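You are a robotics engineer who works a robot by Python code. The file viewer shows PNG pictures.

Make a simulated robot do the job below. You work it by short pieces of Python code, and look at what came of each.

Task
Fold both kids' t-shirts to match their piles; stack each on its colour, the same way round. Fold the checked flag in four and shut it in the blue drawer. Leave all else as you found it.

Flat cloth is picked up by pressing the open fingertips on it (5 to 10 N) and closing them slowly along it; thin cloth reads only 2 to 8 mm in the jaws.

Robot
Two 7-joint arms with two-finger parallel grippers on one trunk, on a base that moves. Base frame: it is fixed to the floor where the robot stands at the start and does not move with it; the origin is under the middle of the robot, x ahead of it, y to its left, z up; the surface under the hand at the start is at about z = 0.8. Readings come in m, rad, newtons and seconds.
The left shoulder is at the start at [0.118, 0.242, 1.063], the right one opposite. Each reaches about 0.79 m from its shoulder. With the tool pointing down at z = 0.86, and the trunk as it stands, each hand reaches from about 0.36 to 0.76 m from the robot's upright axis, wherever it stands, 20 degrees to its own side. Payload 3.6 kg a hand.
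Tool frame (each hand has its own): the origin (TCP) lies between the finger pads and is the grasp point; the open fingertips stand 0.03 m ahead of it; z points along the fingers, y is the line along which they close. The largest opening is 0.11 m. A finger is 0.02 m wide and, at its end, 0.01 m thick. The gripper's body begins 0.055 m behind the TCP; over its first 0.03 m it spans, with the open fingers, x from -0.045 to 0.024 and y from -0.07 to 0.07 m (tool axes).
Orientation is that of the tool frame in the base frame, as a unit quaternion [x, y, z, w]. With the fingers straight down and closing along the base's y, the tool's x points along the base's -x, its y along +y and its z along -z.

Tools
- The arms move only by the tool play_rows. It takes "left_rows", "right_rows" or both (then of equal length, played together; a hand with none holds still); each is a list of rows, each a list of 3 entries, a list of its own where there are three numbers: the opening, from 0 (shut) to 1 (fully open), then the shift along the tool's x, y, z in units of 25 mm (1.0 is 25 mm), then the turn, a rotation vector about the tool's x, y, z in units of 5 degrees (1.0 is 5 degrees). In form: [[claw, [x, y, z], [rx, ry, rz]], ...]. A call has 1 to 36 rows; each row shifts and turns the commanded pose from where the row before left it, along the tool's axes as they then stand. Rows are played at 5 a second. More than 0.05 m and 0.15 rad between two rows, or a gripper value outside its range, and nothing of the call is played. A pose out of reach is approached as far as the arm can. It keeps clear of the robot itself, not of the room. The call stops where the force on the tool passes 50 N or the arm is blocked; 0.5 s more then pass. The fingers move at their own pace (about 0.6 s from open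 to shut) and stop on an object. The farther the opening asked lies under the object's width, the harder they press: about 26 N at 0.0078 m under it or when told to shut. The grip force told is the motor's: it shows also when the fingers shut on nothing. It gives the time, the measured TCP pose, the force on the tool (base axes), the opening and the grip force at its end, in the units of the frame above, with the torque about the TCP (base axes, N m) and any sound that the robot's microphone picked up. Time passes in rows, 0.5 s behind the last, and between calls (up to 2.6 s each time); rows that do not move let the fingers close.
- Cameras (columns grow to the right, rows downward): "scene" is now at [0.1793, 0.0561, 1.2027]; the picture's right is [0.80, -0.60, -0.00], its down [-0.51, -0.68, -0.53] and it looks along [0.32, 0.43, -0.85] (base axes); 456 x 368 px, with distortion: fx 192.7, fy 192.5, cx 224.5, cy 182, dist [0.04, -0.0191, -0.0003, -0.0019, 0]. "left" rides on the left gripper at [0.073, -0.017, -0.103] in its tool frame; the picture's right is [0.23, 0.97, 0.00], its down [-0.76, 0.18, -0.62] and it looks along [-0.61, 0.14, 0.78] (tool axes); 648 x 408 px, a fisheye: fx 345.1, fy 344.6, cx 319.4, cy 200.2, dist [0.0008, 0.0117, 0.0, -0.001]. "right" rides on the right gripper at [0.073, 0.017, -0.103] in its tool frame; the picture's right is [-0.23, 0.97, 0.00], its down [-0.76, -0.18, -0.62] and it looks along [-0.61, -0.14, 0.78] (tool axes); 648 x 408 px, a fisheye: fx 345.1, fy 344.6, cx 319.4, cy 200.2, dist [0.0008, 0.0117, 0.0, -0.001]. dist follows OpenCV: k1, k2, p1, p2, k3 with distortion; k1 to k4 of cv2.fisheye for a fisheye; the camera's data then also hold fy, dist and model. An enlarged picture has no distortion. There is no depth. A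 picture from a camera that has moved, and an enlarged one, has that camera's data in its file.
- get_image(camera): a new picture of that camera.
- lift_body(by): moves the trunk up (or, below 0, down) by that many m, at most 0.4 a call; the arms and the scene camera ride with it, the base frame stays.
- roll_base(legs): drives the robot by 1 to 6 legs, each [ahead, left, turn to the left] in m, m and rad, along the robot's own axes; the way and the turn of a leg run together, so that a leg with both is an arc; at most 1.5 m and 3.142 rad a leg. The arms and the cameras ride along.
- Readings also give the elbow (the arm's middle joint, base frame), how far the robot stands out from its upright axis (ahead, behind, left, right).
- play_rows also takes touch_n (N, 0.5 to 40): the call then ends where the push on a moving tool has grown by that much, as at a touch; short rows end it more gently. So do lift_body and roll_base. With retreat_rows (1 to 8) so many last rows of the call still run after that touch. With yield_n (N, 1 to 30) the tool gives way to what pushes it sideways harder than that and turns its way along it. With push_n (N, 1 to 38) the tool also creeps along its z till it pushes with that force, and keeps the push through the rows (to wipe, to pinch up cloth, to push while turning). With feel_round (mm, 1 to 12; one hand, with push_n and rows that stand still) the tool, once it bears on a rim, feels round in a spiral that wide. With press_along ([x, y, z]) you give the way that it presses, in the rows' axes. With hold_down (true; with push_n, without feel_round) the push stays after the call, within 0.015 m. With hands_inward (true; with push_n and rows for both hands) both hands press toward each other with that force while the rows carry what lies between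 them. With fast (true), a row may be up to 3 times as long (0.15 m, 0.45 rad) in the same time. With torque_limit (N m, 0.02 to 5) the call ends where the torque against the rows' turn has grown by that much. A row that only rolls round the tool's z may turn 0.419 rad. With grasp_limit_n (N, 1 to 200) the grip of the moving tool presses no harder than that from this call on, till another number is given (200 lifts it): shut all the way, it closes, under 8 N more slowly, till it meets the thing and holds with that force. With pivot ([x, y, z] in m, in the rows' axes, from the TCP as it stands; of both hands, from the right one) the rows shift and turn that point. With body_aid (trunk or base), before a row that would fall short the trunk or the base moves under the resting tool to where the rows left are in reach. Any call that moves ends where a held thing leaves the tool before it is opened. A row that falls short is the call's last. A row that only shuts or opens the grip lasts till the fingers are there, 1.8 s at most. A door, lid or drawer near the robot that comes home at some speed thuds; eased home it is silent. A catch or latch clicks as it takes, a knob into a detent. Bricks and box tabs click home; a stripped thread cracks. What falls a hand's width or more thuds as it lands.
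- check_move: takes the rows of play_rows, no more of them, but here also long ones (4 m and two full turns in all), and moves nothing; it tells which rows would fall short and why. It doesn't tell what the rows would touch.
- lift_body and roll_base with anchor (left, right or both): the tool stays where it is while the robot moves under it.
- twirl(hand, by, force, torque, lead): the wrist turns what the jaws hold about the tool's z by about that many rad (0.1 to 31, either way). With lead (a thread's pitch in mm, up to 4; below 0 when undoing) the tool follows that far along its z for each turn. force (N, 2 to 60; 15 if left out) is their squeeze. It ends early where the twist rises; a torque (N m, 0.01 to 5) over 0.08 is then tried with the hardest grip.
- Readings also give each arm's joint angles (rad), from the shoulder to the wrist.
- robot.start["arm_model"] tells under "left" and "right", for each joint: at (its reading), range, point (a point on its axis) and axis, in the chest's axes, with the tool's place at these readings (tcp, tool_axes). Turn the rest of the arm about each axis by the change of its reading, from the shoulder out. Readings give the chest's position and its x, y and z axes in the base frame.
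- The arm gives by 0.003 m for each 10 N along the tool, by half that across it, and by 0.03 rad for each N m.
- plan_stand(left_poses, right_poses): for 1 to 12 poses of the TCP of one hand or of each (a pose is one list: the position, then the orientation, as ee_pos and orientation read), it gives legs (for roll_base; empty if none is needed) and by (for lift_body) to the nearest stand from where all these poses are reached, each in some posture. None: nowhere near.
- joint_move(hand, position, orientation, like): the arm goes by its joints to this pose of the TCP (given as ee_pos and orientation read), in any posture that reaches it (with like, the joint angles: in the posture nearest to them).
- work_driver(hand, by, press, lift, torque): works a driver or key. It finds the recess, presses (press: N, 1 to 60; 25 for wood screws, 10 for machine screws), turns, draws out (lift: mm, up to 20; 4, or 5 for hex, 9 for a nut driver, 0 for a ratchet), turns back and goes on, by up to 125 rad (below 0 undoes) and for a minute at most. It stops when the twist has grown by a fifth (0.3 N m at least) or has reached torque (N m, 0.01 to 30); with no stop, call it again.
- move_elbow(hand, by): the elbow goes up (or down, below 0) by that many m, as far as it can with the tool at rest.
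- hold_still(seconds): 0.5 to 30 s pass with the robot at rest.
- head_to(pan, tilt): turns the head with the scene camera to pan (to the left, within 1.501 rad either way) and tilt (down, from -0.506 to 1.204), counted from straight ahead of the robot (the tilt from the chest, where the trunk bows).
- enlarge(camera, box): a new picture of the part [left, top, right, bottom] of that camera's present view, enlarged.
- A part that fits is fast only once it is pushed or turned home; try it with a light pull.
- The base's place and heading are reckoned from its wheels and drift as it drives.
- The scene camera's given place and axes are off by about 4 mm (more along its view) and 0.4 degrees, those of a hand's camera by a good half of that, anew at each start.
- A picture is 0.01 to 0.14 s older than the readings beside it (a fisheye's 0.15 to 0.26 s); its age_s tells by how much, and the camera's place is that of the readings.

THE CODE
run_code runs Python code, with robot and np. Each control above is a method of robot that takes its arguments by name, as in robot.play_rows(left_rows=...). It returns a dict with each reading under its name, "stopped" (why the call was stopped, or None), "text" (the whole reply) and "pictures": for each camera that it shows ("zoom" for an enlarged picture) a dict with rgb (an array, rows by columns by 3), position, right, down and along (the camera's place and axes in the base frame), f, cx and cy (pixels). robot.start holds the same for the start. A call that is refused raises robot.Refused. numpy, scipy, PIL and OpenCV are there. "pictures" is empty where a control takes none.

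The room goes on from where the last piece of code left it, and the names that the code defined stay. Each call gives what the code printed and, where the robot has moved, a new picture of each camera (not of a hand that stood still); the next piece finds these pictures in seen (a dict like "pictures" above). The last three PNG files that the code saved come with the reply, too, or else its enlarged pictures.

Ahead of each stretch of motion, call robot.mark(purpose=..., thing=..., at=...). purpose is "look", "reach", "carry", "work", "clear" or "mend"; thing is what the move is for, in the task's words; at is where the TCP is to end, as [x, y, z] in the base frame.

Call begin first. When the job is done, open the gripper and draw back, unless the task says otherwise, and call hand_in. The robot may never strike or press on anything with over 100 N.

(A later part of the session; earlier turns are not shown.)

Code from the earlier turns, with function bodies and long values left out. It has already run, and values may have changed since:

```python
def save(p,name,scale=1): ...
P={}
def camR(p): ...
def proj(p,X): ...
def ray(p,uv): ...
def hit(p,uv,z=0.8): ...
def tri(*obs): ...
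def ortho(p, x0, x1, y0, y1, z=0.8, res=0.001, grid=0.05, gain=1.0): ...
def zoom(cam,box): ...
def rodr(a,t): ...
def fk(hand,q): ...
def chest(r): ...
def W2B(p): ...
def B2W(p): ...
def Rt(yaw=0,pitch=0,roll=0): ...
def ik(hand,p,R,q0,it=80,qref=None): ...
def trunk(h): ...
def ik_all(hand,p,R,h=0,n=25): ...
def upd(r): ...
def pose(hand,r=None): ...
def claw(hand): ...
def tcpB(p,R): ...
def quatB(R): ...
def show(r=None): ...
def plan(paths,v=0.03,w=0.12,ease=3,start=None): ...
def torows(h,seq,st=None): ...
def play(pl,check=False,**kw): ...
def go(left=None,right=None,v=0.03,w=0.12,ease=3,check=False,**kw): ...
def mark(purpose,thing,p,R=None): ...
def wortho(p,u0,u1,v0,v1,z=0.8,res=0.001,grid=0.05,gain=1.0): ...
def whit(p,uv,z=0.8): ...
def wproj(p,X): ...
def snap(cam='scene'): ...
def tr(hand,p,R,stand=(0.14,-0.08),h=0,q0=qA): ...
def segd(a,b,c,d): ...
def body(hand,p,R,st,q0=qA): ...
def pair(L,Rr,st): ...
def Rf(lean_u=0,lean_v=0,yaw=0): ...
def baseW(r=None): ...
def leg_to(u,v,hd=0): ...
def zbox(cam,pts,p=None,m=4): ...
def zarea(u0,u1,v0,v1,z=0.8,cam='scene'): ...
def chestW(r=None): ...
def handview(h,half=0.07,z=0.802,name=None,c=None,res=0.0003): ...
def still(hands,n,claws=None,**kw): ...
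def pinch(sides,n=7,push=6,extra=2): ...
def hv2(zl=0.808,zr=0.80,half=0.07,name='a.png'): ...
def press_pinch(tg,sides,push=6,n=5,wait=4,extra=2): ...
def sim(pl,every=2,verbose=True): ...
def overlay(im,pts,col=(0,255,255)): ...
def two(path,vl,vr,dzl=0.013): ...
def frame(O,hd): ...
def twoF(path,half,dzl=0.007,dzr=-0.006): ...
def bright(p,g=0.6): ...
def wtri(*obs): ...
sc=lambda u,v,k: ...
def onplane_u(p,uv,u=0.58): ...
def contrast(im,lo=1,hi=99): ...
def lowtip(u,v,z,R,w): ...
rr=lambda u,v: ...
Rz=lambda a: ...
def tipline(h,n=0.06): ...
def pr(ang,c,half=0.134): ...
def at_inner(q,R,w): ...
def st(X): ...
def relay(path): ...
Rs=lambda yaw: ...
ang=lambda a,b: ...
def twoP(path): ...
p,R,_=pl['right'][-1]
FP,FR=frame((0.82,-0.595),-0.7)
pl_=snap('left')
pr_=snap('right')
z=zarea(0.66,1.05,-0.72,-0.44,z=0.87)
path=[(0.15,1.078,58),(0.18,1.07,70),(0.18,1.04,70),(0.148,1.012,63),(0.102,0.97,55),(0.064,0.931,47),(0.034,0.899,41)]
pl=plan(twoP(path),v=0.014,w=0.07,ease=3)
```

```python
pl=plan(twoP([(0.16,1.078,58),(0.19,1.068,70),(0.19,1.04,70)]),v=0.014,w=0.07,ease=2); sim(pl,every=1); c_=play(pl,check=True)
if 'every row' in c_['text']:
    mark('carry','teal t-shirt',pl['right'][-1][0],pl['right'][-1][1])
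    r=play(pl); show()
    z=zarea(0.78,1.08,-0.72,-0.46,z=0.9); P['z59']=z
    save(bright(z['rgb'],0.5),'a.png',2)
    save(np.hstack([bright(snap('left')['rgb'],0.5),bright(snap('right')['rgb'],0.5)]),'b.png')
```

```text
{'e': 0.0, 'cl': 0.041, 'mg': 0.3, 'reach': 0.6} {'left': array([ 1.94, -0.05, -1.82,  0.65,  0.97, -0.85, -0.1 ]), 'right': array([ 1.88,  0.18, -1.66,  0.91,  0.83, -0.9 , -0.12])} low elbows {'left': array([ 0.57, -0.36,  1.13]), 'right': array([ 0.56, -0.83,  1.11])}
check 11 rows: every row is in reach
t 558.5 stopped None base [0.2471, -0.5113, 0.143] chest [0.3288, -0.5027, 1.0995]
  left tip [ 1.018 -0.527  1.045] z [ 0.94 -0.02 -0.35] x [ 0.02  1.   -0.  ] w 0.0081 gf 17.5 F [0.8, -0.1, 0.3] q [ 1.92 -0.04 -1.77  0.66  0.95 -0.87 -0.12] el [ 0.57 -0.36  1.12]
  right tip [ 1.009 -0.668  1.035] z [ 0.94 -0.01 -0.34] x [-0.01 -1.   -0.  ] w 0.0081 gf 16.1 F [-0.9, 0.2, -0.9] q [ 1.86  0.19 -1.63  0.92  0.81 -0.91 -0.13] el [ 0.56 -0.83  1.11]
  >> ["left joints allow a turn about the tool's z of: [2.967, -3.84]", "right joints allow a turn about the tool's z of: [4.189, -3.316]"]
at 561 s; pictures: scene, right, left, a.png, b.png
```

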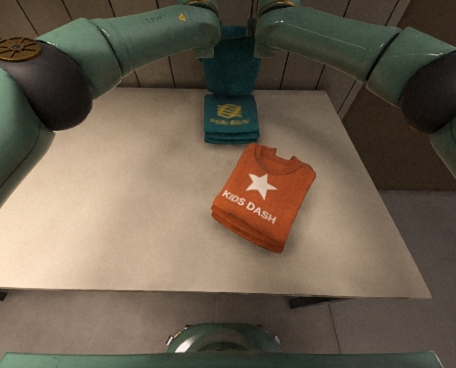

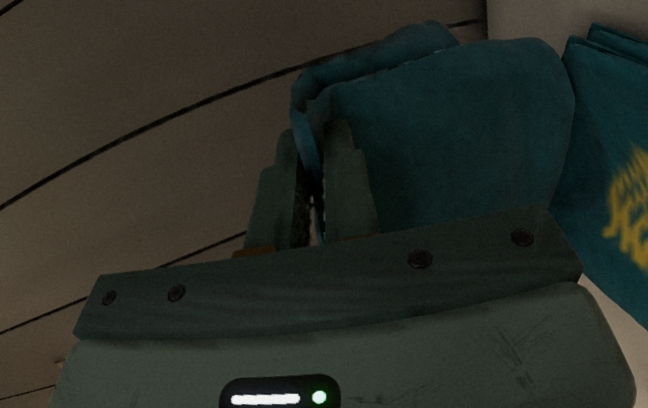

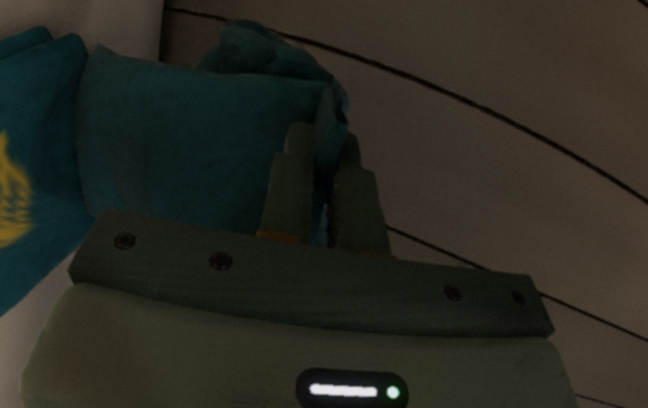

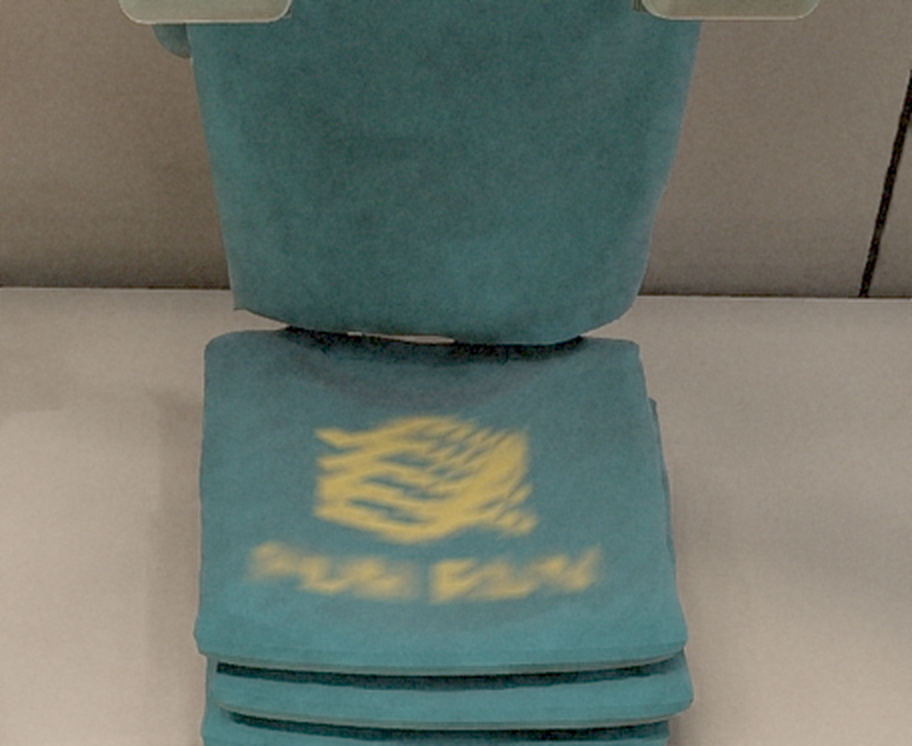

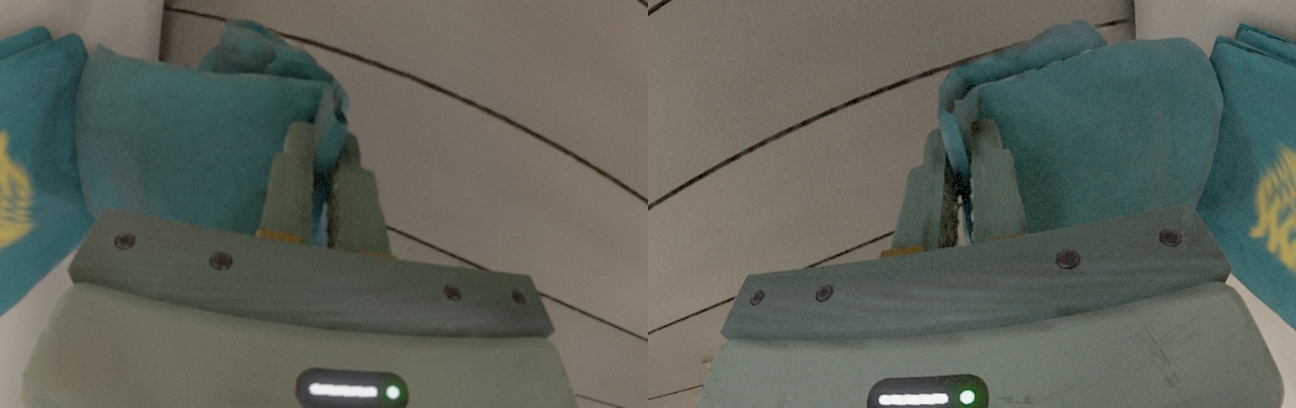

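```python
FP,FR=frame((0.82,-0.591),-0.7)
pl=plan(twoP([(0.168,1.017,62),(0.113,0.975,53),(0.068,0.934,46),(0.037,0.902,41)]),v=0.012,w=0.06,ease=2); sim(pl,every=1)
mark('carry','teal t-shirt',pl['right'][-1][0],pl['right'][-1][1])
r=play(pl); show()
z=zarea(0.78,1.08,-0.72,-0.46,z=0.88); P['z60']=z
save(bright(z['rgb'],0.5),'a.png',2)
save(np.hstack([bright(snap('left')['rgb'],0.5),bright(snap('right')['rgb'],0.5)]),'b.png')
```

```text
{'e': 0.0, 'cl': 0.041, 'mg': 0.369, 'reach': 0.586} {'left': array([ 1.89,  0.24, -1.77,  1.37,  1.37, -1.38,  0.15]), 'right': array([ 1.8 ,  0.41, -1.66,  1.5 ,  1.29, -1.4 ,  0.08])} low elbows {'left': array([ 0.58, -0.27,  1.11]), 'right': array([ 0.55, -0.9 ,  1.09])}
t 565.6 stopped None base [0.2471, -0.5113, 0.143] chest [0.3285, -0.5027, 1.0999]
  left tip [ 0.866 -0.521  0.907] z [ 0.66 -0.   -0.75] x [ 0.01  1.   -0.  ] w 0.0081 gf 16.8 F [1.0, 0.2, 0.3] q [ 1.91  0.23 -1.8   1.37  1.38 -1.36  0.17] el [ 0.58 -0.27  1.12]
  right tip [ 0.856 -0.661  0.899] z [ 0.66 -0.01 -0.75] x [-0.01 -1.   -0.  ] w 0.0081 gf 15.9 F [0.3, -0.4, -0.2] q [ 1.82  0.41 -1.69  1.5   1.3  -1.38  0.09] el [ 0.55 -0.9   1.1 ]
  >> ["left joints allow a turn about the tool's z of: [3.142, -2.967]", "right joints allow a turn about the tool's z of: [2.967, -3.142]"]
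at 568 s; pictures: scene, right, left, a.png, b.png
```

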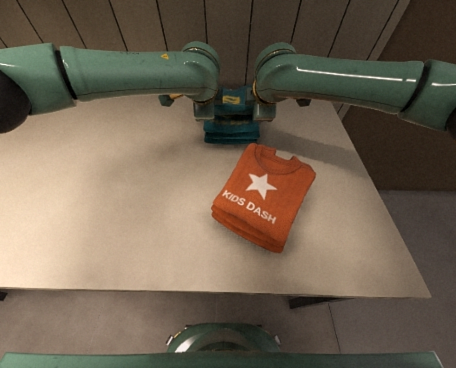

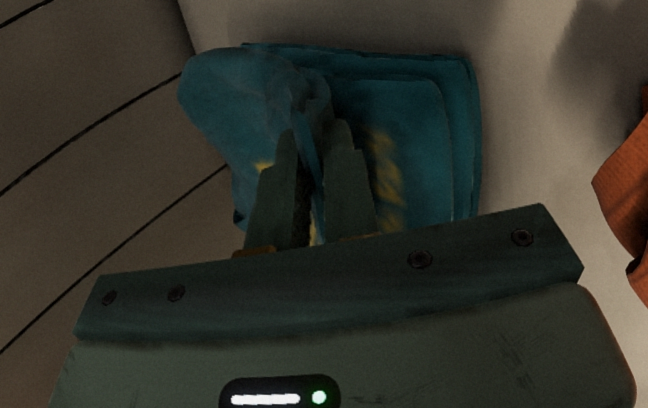

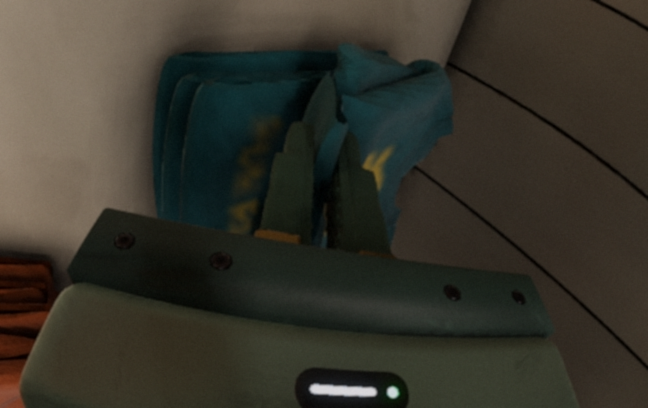

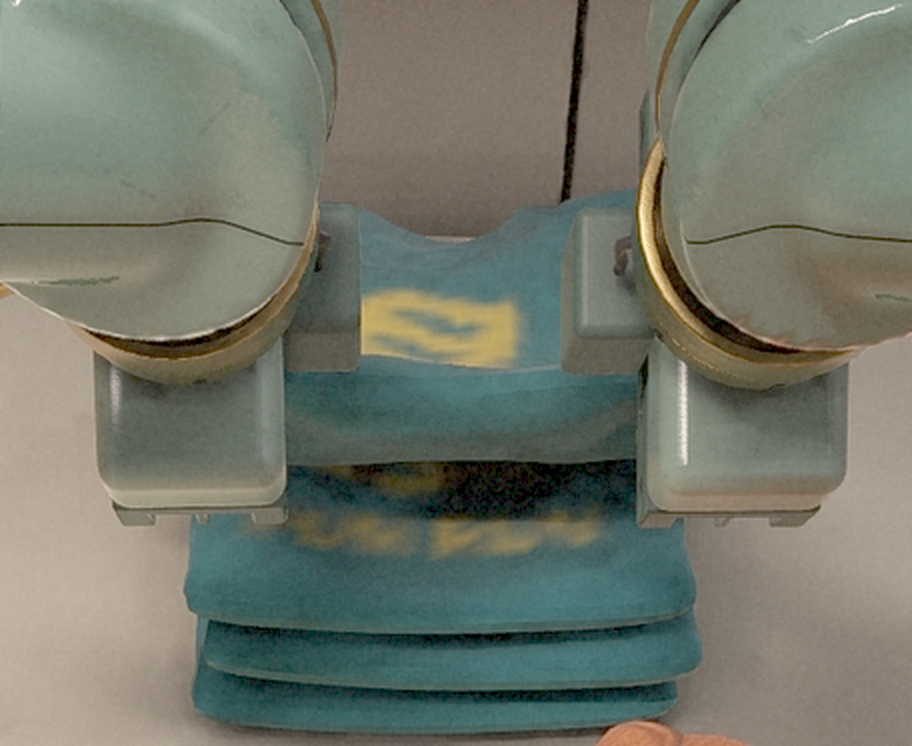

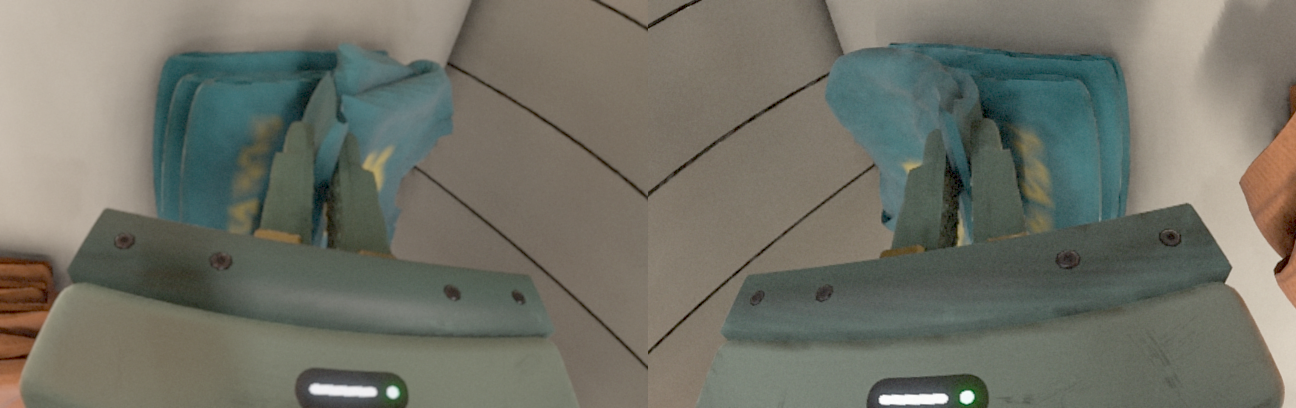

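```python
pL,RL=pose('left'); pR,RR=pose('right'); c=0.05/0.11
op={'left':[(pL+[-0.001*k,0,0.0005*k],RL,x) for k,x in enumerate([0.15,0.25,0.35,c,c])],'right':[(pR+[-0.001*k,0,0.0005*k],RR,x) for k,x in enumerate([0.15,0.25,0.35,c,c])]}
L=[(pL+[-0.032,0,0.016],RL,c),(pL+[-0.075,0.015,0.06],RL,c),(pL+[-0.13,0.08,0.11],Rf(36,0,-90),c)]
R_=[(pR+[-0.032,0,0.016],RR,c),(pR+[-0.075,-0.01,0.065],RR,c),(pR+[-0.13,-0.05,0.13],Rf(36,0,90),c)]
pb=plan({'left':L,'right':R_},v=0.018,w=0.08,ease=3,start={h:op[h][-1] for h in op})
pl={h:op[h]+pb[h] for h in op}; sim(pl); c_=play(pl,check=True)
if 'every row' in c_['text']:
    mark('clear','teal t-shirt',R_[-1][0],R_[-1][1])
    r=play(pl); show()
    z=zarea(0.78,1.08,-0.72,-0.46,z=0.87); P['z61']=z
    save(bright(z['rgb'],0.5),'a.png',2)
    save(np.hstack([bright(snap('left')['rgb'],0.5),bright(snap('right')['rgb'],0.5)]),'b.png')
```

```text
{'e': 0.0, 'cl': 0.04, 'mg': 0.502, 'reach': 0.503} {'left': array([ 2.24,  0.59, -1.75,  1.98,  1.8 , -1.66,  0.38]), 'right': array([ 2.16,  0.7 , -1.62,  2.01,  1.82, -1.74,  0.27])} low elbows {'left': array([ 0.58, -0.27,  1.12]), 'right': array([ 0.55, -0.9 ,  1.1 ])}
check 19 rows: every row is in reach
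t 575.5 stopped None base [0.2471, -0.5113, 0.143] chest [0.3285, -0.5027, 1.0998]
  left tip [ 0.736 -0.442  1.017] z [ 0.59 -0.   -0.81] x [ 0.  1. -0.] w 0.0501 gf 0.1 F [0.3, 0.2, 0.6] q [ 2.25  0.6  -1.76  1.98  1.8  -1.65  0.38] el [ 0.52 -0.16  1.21]
  right tip [ 0.727 -0.712  1.029] z [ 0.58 -0.   -0.81] x [-0. -1.  0.] w 0.0501 gf 0.1 F [0.6, -0.7, -0.6] q [ 2.18  0.7  -1.63  2.    1.83 -1.73  0.26] el [ 0.49 -0.98  1.19]
  >> ["left joints allow a turn about the tool's z of: [3.491, -2.618]", "right joints allow a turn about the tool's z of: [2.793, -3.316]"]
at 576 s; pictures: scene, right, left, a.png, b.png
```

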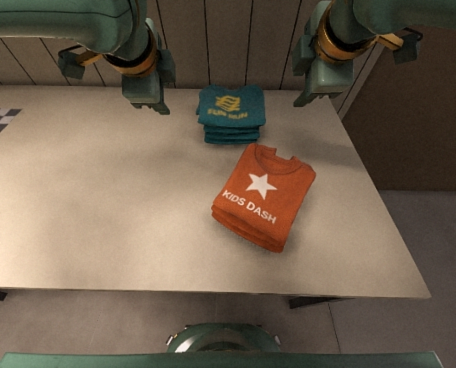

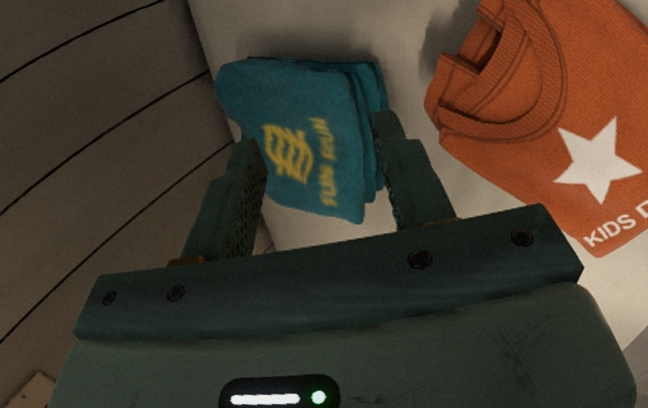

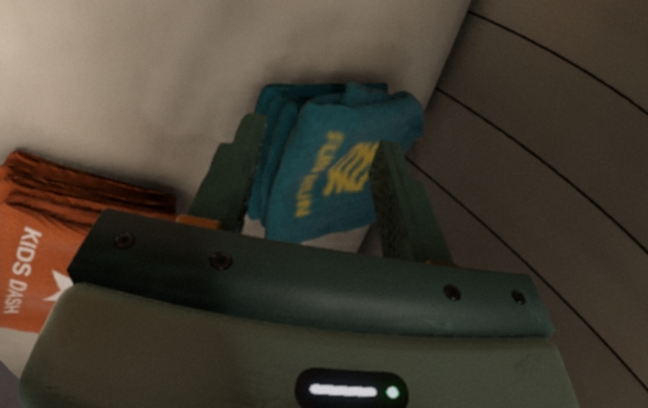

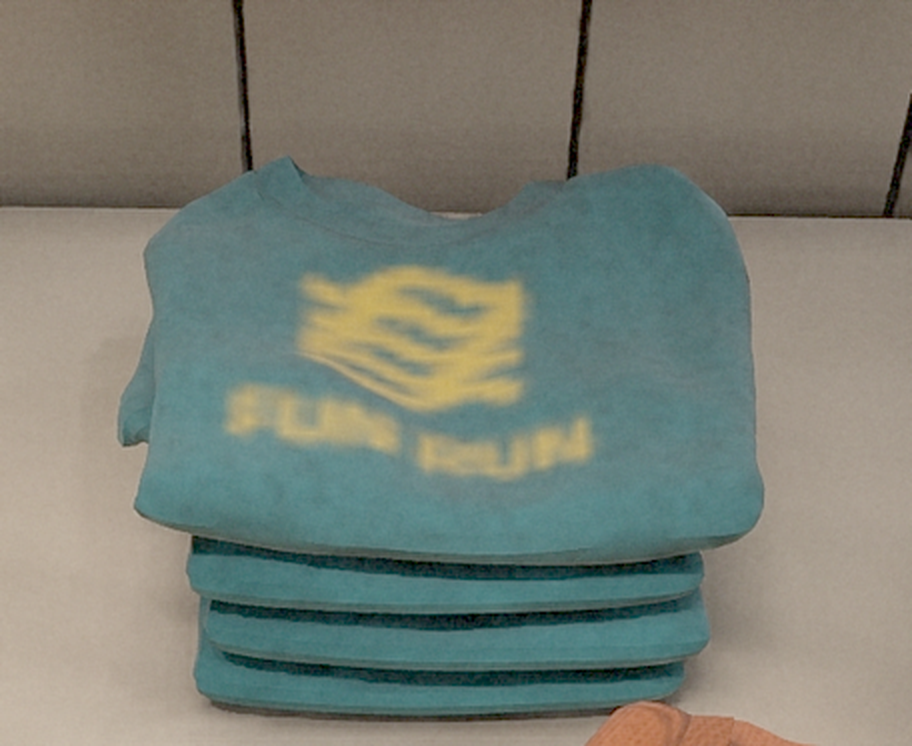

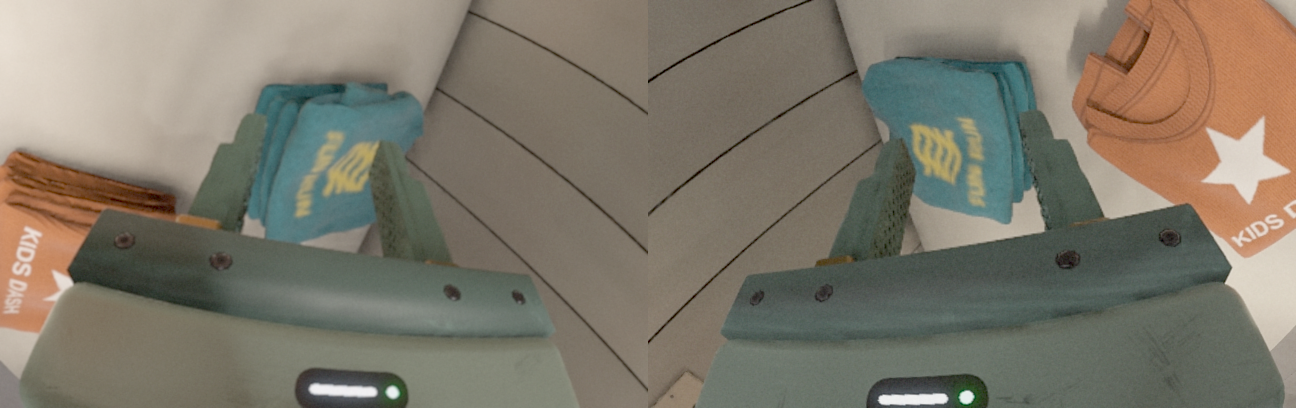

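```python
a=zoom('left',[235,70,435,260]); b=zoom('right',[200,45,400,235]); P['zl61']=a; P['zr61']=b
save(np.hstack([bright(a['rgb'],0.45),bright(b['rgb'],0.45)]),'a.png',1.2)
```

```text
at 576 s; pictures: a.png
```

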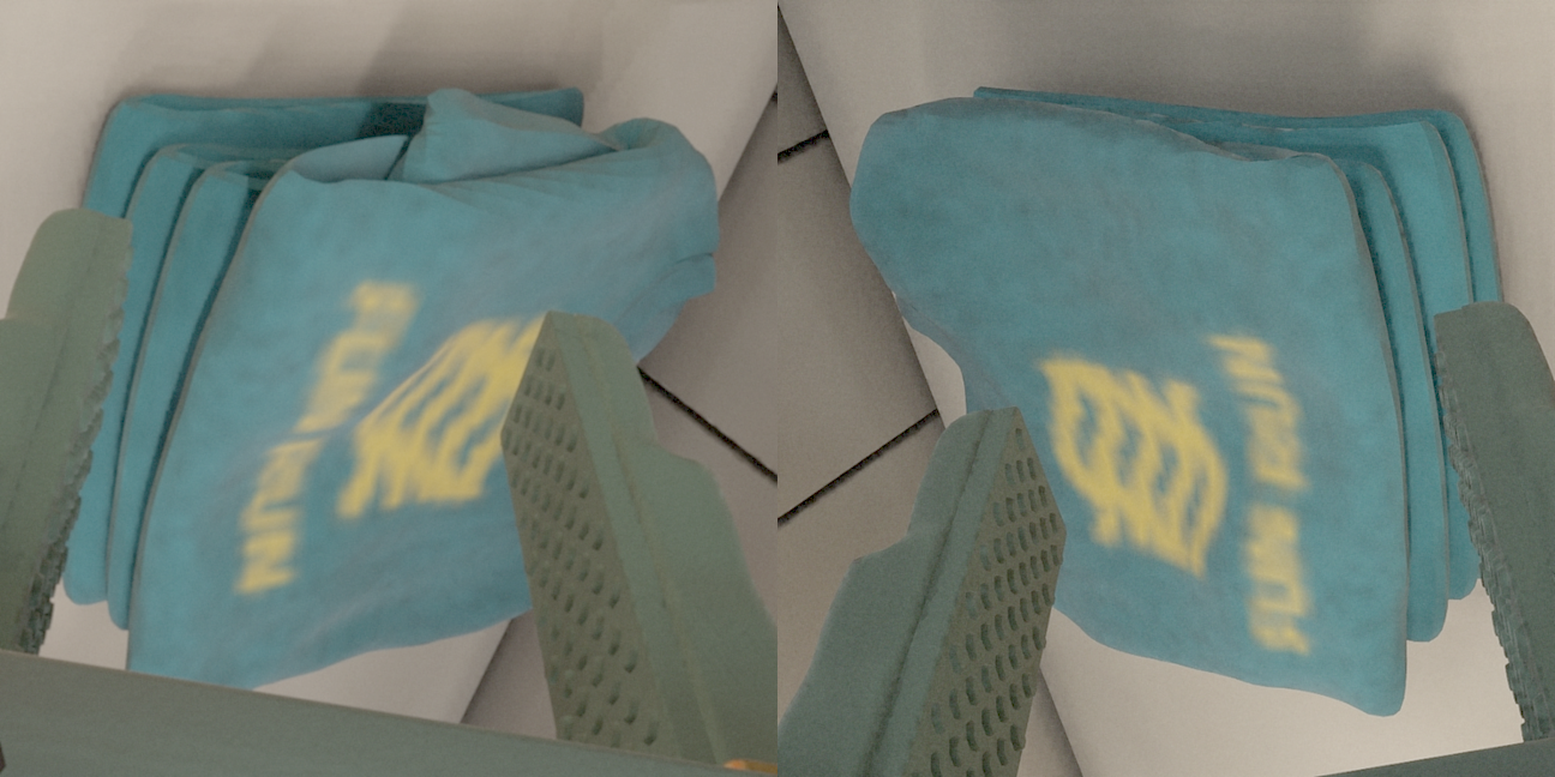

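```python
z=P['z61']
A=lambda x,y:(a,(x/1.2,y/1.2)); B=lambda x,y:(b,((x-778)/1.2,y/1.2)); Z=lambda x,y:(z,(x/2,y/2))
for n,o in [('near L',(Z(136,510),A(283,168),B(1398,712))),('near R',(Z(762,515),B(1338,165))),('F',(Z(230,392),A(412,292),B(1258,648))),('N',(Z(592,425),A(292,585),B(1212,342))),('print farR',(Z(524,282),B(1042,362))),('pleat',(Z(122,440),A(432,97))),('shoulder L',(Z(145,255),A(655,122))),('shoulder R',(Z(680,172),B(870,135))),('collar L',(Z(290,157),A(714,290))),('pile NL',(Z(190,580),A(205,172),B(1435,638))),('pile NR',(Z(703,580),B(1378,172)))]:
    X,e=wtri(*o); print(n,X,np.round(np.abs(np.array(e)).max(),1))
```

```text
near L [ 0.833 -0.489  0.877] 14.5
near R [ 0.812 -0.687  0.882] 2.6
F [ 0.875 -0.52   0.894] 13.6
N [ 0.866 -0.637  0.886] 16.9
print farR [ 0.946 -0.621  0.883] 0.2
pleat [ 0.893 -0.479  0.863] 11.6
shoulder L [ 0.978 -0.483  0.88 ] 6.8
shoulder R [ 1.018 -0.689  0.874] 17.4
collar L [ 1.019 -0.537  0.898] 13.4
pile NL [ 0.83  -0.504  0.851] 11.2
pile NR [ 0.821 -0.673  0.851] 0.3
at 576 s; pictures: none, as the robot has not moved
```

```python
c=0.04/0.11
RL=Rf(24,0,-90); RR=Rf(24,0,90)
L=[((0.86,-0.44,0.95),Rf(28,0,-90),c),((0.925,-0.452,0.88),RL,c),((0.927,-0.468,0.876),RL,c),((0.927,-0.497,0.876),RL,c)]
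R_=[((0.85,-0.725,0.95),Rf(28,0,90),c),((0.922,-0.722,0.872),RR,c),((0.924,-0.71,0.868),RR,c),((0.924,-0.687,0.868),RR,c)]
p1=plan({'left':L[:2],'right':R_[:2]},v=0.024,ease=2)
p2=plan({'left':L[2:],'right':R_[2:]},v=0.008,ease=1,start={h:p1[h][-1] for h in p1})
pl={h:p1[h]+p2[h] for h in p1}; sim(pl,every=1); c_=play(pl,check=True)
if 'every row' in c_['text']:
    mark('work','teal t-shirt',R_[-1][0],RR)
    r=play(pl); show()
    z=zarea(0.78,1.08,-0.72,-0.46,z=0.87)
    save(bright(z['rgb'],0.5),'a.png',2)
    save(np.hstack([bright(snap('left')['rgb'],0.5),bright(snap('right')['rgb'],0.5)]),'b.png')
```

```text
{'e': 0.0, 'cl': 0.09, 'mg': 0.246, 'reach': 0.602} {'left': array([ 1.79, -0.16, -1.63,  0.28,  1.81, -1.37, -0.67]), 'right': array([ 1.76,  0.07, -1.55,  0.57,  1.72, -1.38, -0.66])} low elbows {'left': array([ 0.57, -0.39,  1.09]), 'right': array([ 0.56, -0.81,  1.08])}
check 20 rows: every row is in reach
t 580.1 stopped None base [0.2471, -0.5113, 0.143] chest [0.3286, -0.5026, 1.0998]
  left tip [ 0.927 -0.496  0.875] z [ 0.41  0.   -0.91] x [0.   1.   0.01] w 0.0402 gf 0.2 F [-0.3, 1.6, 0.6] q [ 1.78 -0.14 -1.59  0.32  1.76 -1.39 -0.65] el [ 0.57 -0.39  1.09]
  right tip [ 0.925 -0.686  0.869] z [ 0.41 -0.   -0.91] x [ 0. -1.  0.] w 0.0393 gf 0.1 F [0.3, -0.8, 0.1] q [ 1.75  0.07 -1.51  0.58  1.68 -1.4  -0.65] el [ 0.57 -0.79  1.08]
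  >> ["left joints allow a turn about the tool's z of: [2.269, -3.665]", "right joints allow a turn about the tool's z of: [3.665, -2.269]"]
at 581 s; pictures: scene, right, left, a.png, b.png
```

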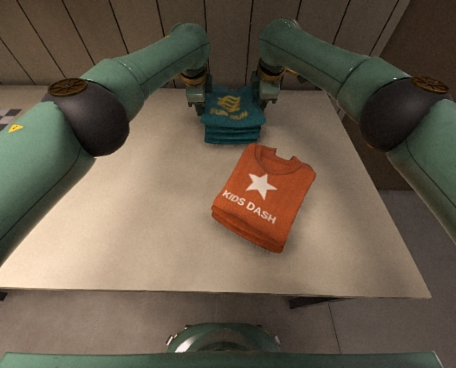

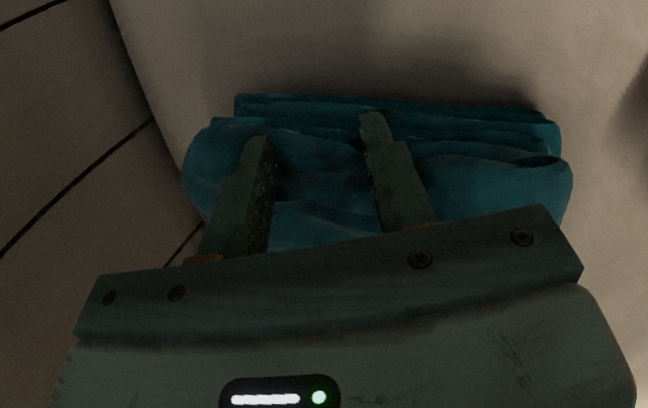

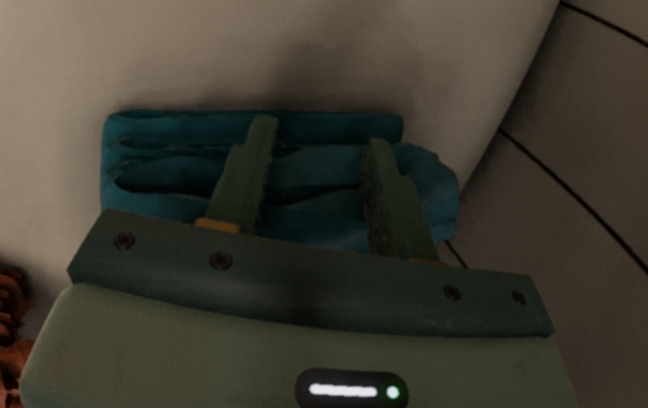

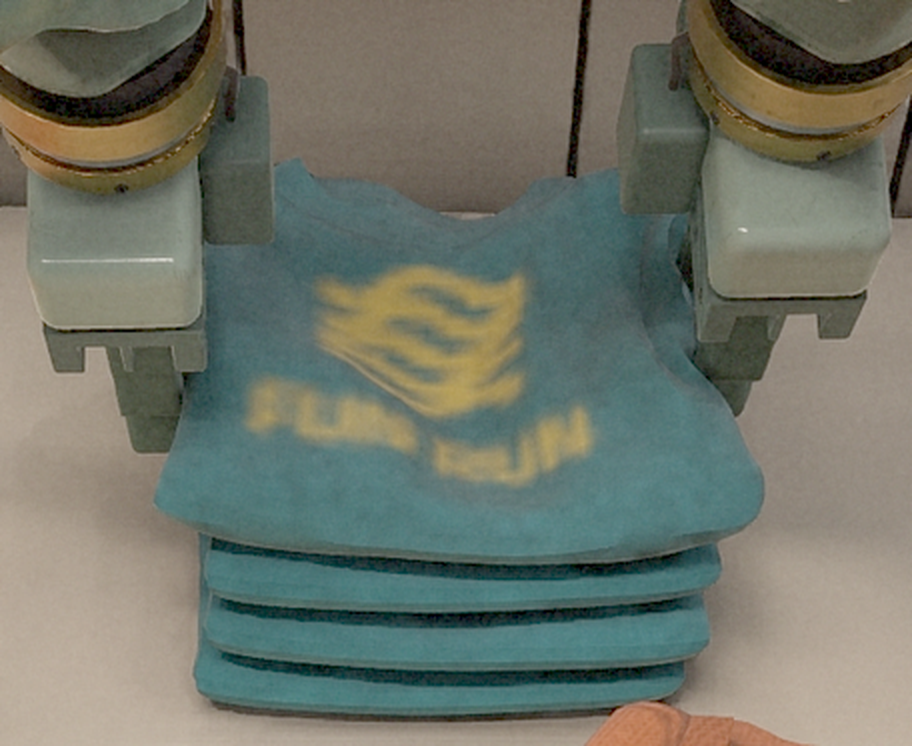

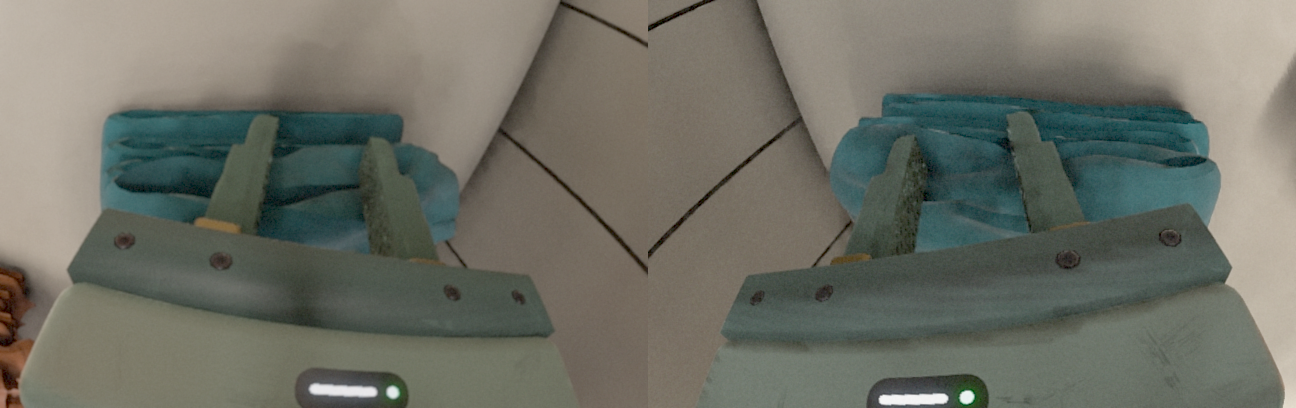

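```python
L=[((0.925,-0.47,0.878),RL,c),((0.88,-0.435,0.94),Rf(24,0,-85),c),((0.76,-0.40,0.985),Rf(18,0,-70),c)]
R_=[((0.923,-0.712,0.872),RR,c),((0.88,-0.73,0.945),Rf(24,0,85),c),((0.76,-0.70,0.99),Rf(18,0,70),c)]
pl=plan({'left':L,'right':R_},v=0.022,ease=3); sim(pl)
mark('clear','teal t-shirt',R_[-1][0],R_[-1][1])
r=play(pl); show()
z=zarea(0.78,1.08,-0.72,-0.46,z=0.87); P['z62']=z
save(bright(z['rgb'],0.5),'a.png',2)
save(bright(P['z_flag']['rgb'],0.7),'b.png',1.5); save(bright(P['z_dr']['rgb'],0.6),'c.png',1.5)
```

```text
{'e': 0.0, 'cl': 0.097, 'mg': 0.285, 'reach': 0.601} {'left': array([ 2.12,  0.61, -1.68,  1.67,  2.1 , -1.76,  0.41]), 'right': array([ 2.05,  0.53, -1.59,  1.6 ,  2.09, -1.83,  0.4 ])} low elbows {'left': array([ 0.57, -0.38,  1.09]), 'right': array([ 0.57, -0.8 ,  1.08])}
t 584.0 stopped None base [0.2471, -0.5113, 0.143] chest [0.3285, -0.5025, 1.0996]
  left tip [ 0.76  -0.4    0.985] z [ 0.31 -0.   -0.95] x [-0.32  0.94 -0.1 ] w 0.0402 gf 0.0 F [0.5, 0.1, 0.0] q [ 2.17  0.6  -1.76  1.66  2.11 -1.7   0.37] el [ 0.53 -0.16  1.19]
  right tip [ 0.76  -0.701  0.989] z [ 0.31  0.   -0.95] x [-0.32 -0.94 -0.11] w 0.0393 gf 0.0 F [0.3, -0.1, 0.0] q [ 2.1   0.54 -1.66  1.6   2.1  -1.77  0.36] el [ 0.52 -0.93  1.17]
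  >> ["left joints allow a turn about the tool's z of: [3.84, -2.967]", "right joints allow a turn about the tool's z of: [3.142, -3.84]"]
at 584 s; pictures: scene, right, left, a.png, b.png, c.png
```

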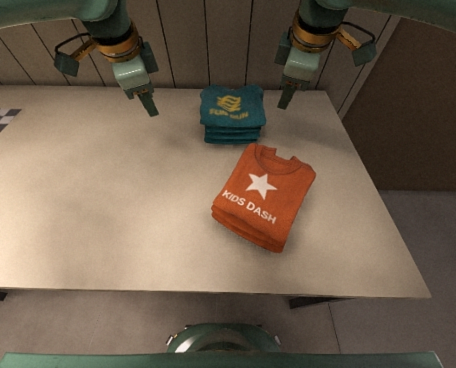

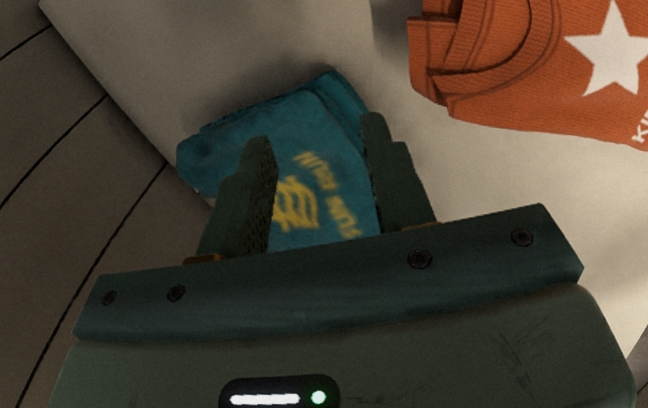

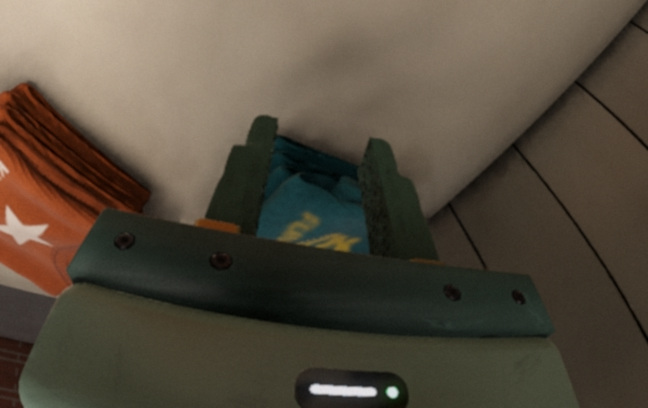

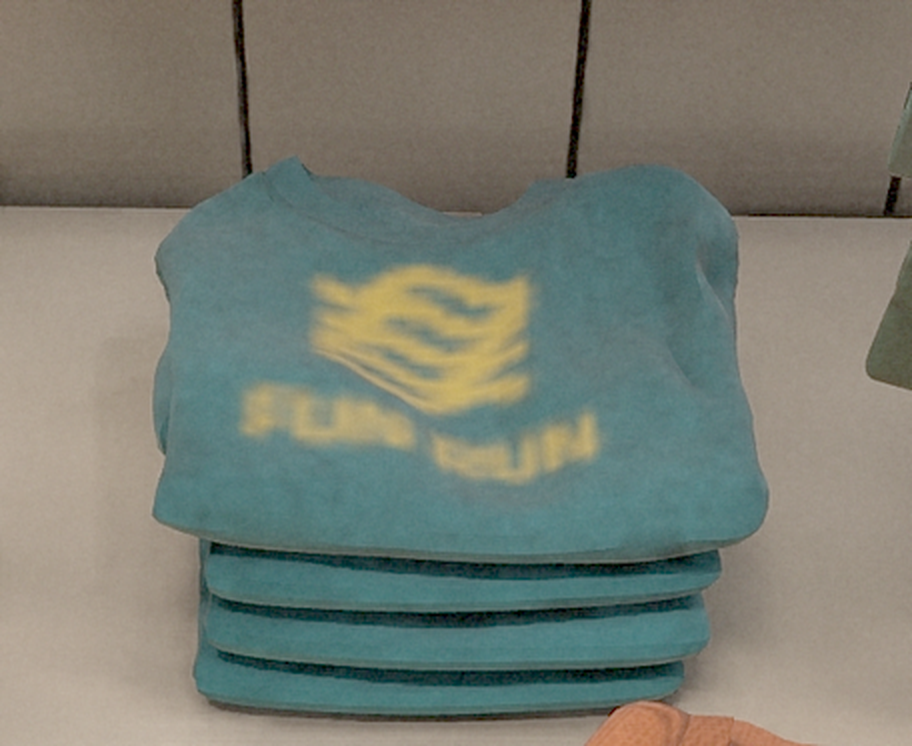

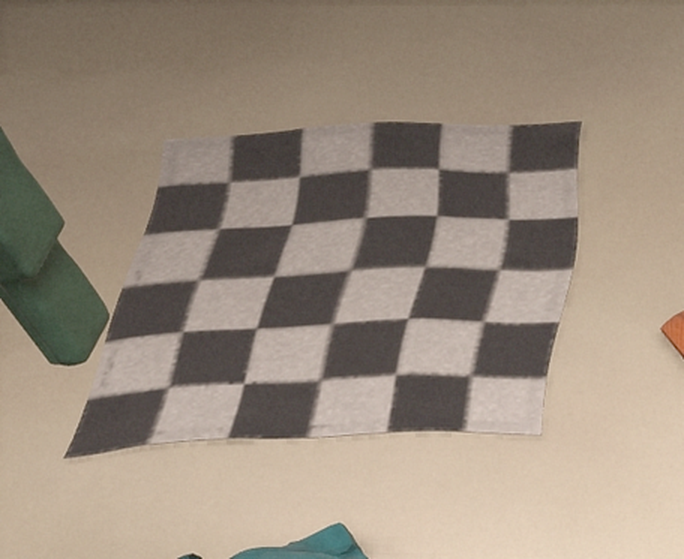

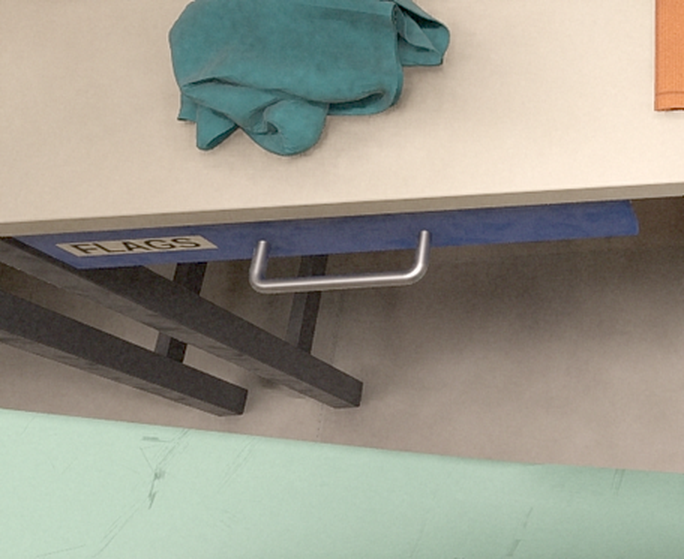

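```python
leg=leg_to(0.125,0.25,-2.3); print(leg)
mark('reach','checked flag',(0.76,0.36,0.985),pose('left')[1])
r=upd(robot.roll_base(legs=[leg])); show(); print(baseW())
z=zarea(0.72,1.04,0.17,0.52,z=0.8); P['z63']=z
save(wortho(z,0.70,1.06,0.15,0.55,z=0.801,res=0.0005,gain=1.3),'a.png')
z2=zarea(0.33,0.47,0.05,0.60,z=0.74); P['z63d']=z2
save(bright(z2['rgb'],0.6),'b.png',2)
```

```text
[-0.0591, 0.7939, -0.0156]
t 588.9 stopped None base [0.0752, 0.2674, 0.108] chest [0.161, 0.277, 1.0996]
  left tip [0.73  0.379 0.985] z [ 0.3  -0.01 -0.95] x [-0.3   0.95 -0.1 ] w 0.0402 gf 0.0 F [0.2, 0.3, 0.3] q [ 2.18  0.6  -1.76  1.66  2.12 -1.7   0.38] el [0.5  0.62 1.19]
  right tip [0.72  0.079 0.99 ] z [ 0.31 -0.01 -0.95] x [-0.35 -0.93 -0.11] w 0.0393 gf 0.0 F [0.4, -0.1, -0.2] q [ 2.1   0.54 -1.66  1.6   2.1  -1.77  0.36] el [ 0.47 -0.15  1.18]
[ 0.119  0.251 -3.412]
at 589 s; pictures: scene, right, left, a.png, b.png
```

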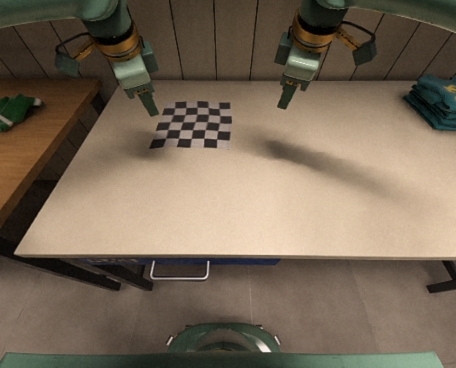

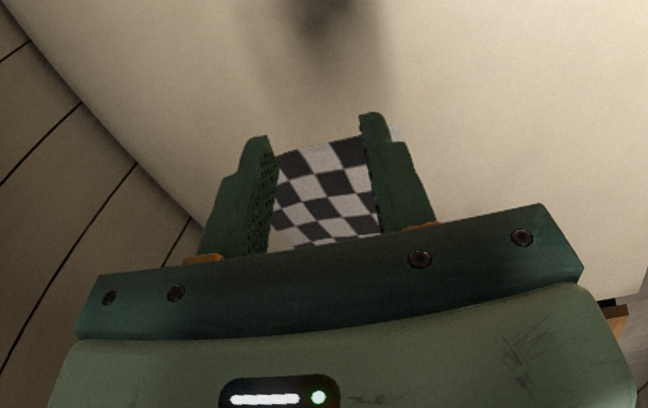

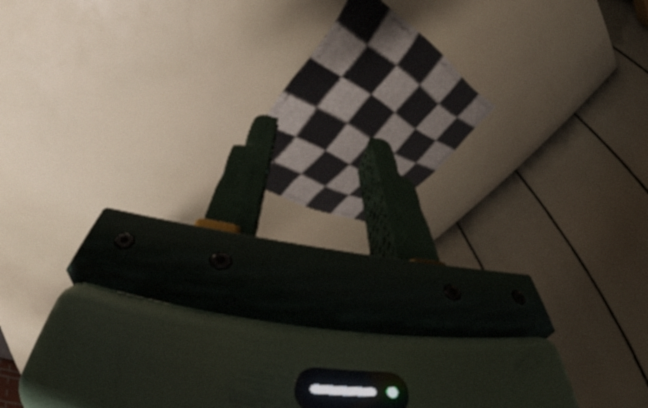

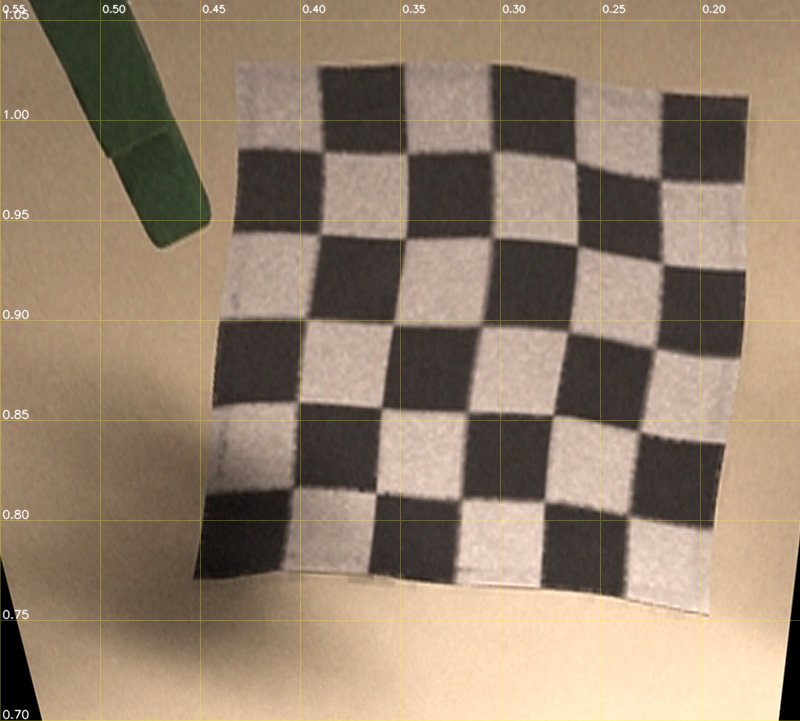

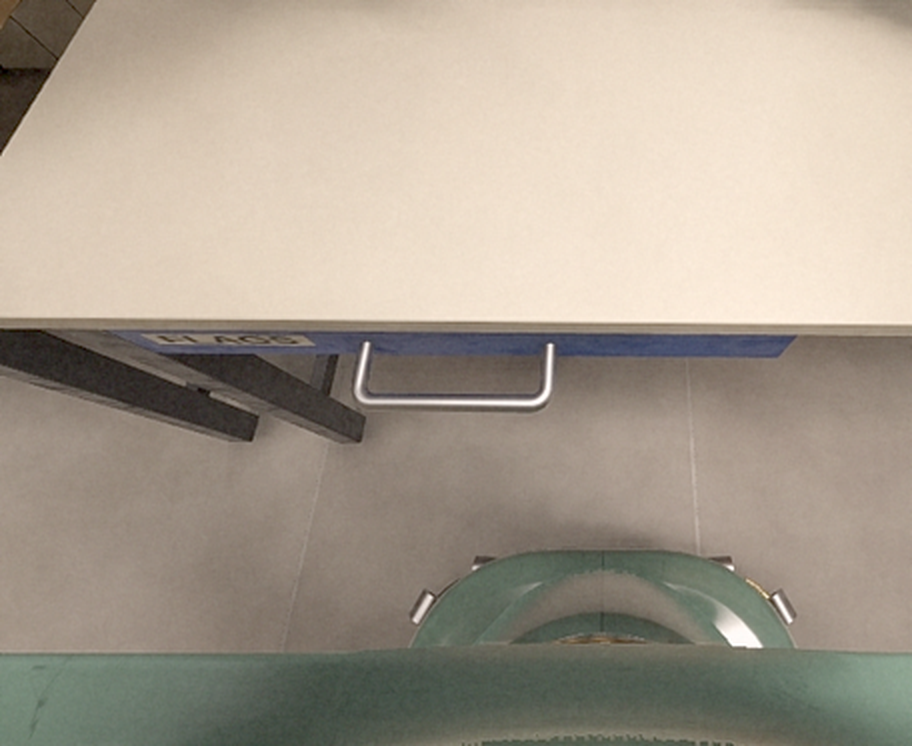

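```python
sc_=snap('scene'); z2=P['z63d']
print('edge',[whit(z2,uv,0.8).round(3) for uv in [(25,158.5),(228,160.5),(440,162.5)]])
for zz in (0.71,0.72,0.73,0.74):
    print(zz,'post roots',whit(z2,(183.5,171.5),zz).round(3),whit(z2,(275,172.5),zz).round(3),'bar',whit(z2,(228,201),zz).round(3))
# earlier oblique views of the handle, in table coordinates
p=P['z54']; s=P['z_dr']
print(baseW(), chestW()[0])
FP,FR=frame((0.768,0.322),-4.0)
for lean in (36,42,48):
    pl=plan({'left':[(FP(0.2,0.0,0.90),FR(lean,0,0),0.3),(FP(0.247,0,0.81),FR(lean,0,0),0.3)],'right':[(FP(-0.02,-0.1,0.90),FR(lean,0,0),0.3),(FP(0.022,0,0.803),FR(lean,0,0),0.3)]})
    print(lean,end=' '); sim(pl)
```

```text
edge [array([0.456, 0.593, 0.8  ]), array([0.438, 0.329, 0.8  ]), array([0.419, 0.056, 0.8  ])]
0.71 post roots [0.451 0.414 0.71 ] [0.441 0.274 0.71 ] bar [0.405 0.343 0.71 ]
0.72 post roots [0.448 0.411 0.72 ] [0.439 0.274 0.72 ] bar [0.404 0.341 0.72 ]
0.73 post roots [0.446 0.408 0.73 ] [0.436 0.273 0.73 ] bar [0.402 0.339 0.73 ]
0.74 post roots [0.443 0.405 0.74 ] [0.434 0.272 0.74 ] bar [0.4   0.338 0.74 ]
[ 0.119  0.251 -3.412] [0.205 0.246 1.1  ]
36 {'e': 0.088, 'cl': -0.051, 'mg': 0.102, 'reach': 0.603} {'left': array([ 1.61, -0.11, -1.87,  0.14,  1.87, -0.86,  0.58]), 'right': array([ 1.72, -0.28, -1.91,  0.87,  1.42, -1.28,  1.77])} low elbows {'left': array([0.53, 0.41, 1.03]), 'right': array([0.51, 0.1 , 1.06])}
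42 {'e': 0.082, 'cl': -0.053, 'mg': 0.032, 'reach': 0.602} {'left': array([ 1.57, -0.15, -1.87,  0.07,  1.79, -0.74,  0.56]), 'right': array([ 1.7 , -0.25, -1.92,  0.97,  1.25, -1.31,  1.91])} low elbows {'left': array([0.53, 0.4 , 1.01]), 'right': array([0.51, 0.09, 1.05])}
48 {'e': 0.071, 'cl': -0.041, 'mg': 0.043, 'reach': 0.602} {'left': array([ 1.56, -0.13, -2.07,  0.1 ,  1.84, -0.6 ,  0.62]), 'right': array([ 1.67, -0.24, -1.92,  1.03,  1.1 , -1.35,  2.04])} low elbows {'left': array([0.53, 0.4 , 1.01]), 'right': array([0.51, 0.09, 1.04])}
at 589 s; pictures: none, as the robot has not moved
```

```python
mark('reach','checked flag',(0.78,0.237,0.81),Rf(12,0,0))
r=upd(robot.lift_body(by=-0.036))
c=0.06/0.11
FP,FR=frame((0.768,0.322),-3.5)
R1=FR(12,0,0)
L=[(FP(0.0,0.092,0.88),FR(14,0,-25),c),(FP(0.022,0.087,0.83),R1,c),(FP(0.026,0.087,0.815),R1,c)]
R_=[(FP(-0.015,-0.13,0.88),FR(14,0,25),c),(FP(0.016,-0.087,0.823),R1,c),(FP(0.02,-0.087,0.808),R1,c)]
pl=plan({'left':L,'right':R_},v=0.022,w=0.13,ease=2); sim(pl,every=1); c_=play(pl,check=True)
if 'every row' in c_['text']:
    r=play(pl); show()
    hv2(0.805,0.798,half=0.07,name='a.png')
```

```text
{'e': 0.0, 'cl': 0.004, 'mg': 0.335, 'reach': 0.565} {'left': array([ 1.92,  0.54, -1.78,  1.33,  1.95, -1.51,  1.25]), 'right': array([ 1.89, -0.07, -1.81,  0.9 ,  2.02, -1.53,  1.44])} low elbows {'left': array([0.54, 0.6 , 1.07]), 'right': array([0.54, 0.03, 1.06])}
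check 14 rows: every row is in reach
t 593.2 stopped None base [0.0752, 0.2674, 0.108] chest [0.1759, 0.2787, 1.0646]
  left tip [0.8   0.407 0.814] z [ 0.21 -0.01 -0.98] x [-0.98  0.06 -0.21] w 0.0591 gf 0.1 F [0.0, 0.2, 0.4] q [ 1.91  0.53 -1.76  1.33  1.95 -1.52  1.26] el [0.54 0.6  1.07]
  right tip [0.783 0.234 0.806] z [ 0.21 -0.01 -0.98] x [-0.98  0.06 -0.21] w 0.0591 gf 0.1 F [0.6, 0.1, 0.3] q [ 1.88 -0.06 -1.79  0.91  2.01 -1.54  1.44] el [0.54 0.03 1.06]
  >> ["left joints allow a turn about the tool's z of: [4.363, -2.094]", "right joints allow a turn about the tool's z of: [1.745, -4.538]"]
at 593 s; pictures: scene, right, left, a.png
```

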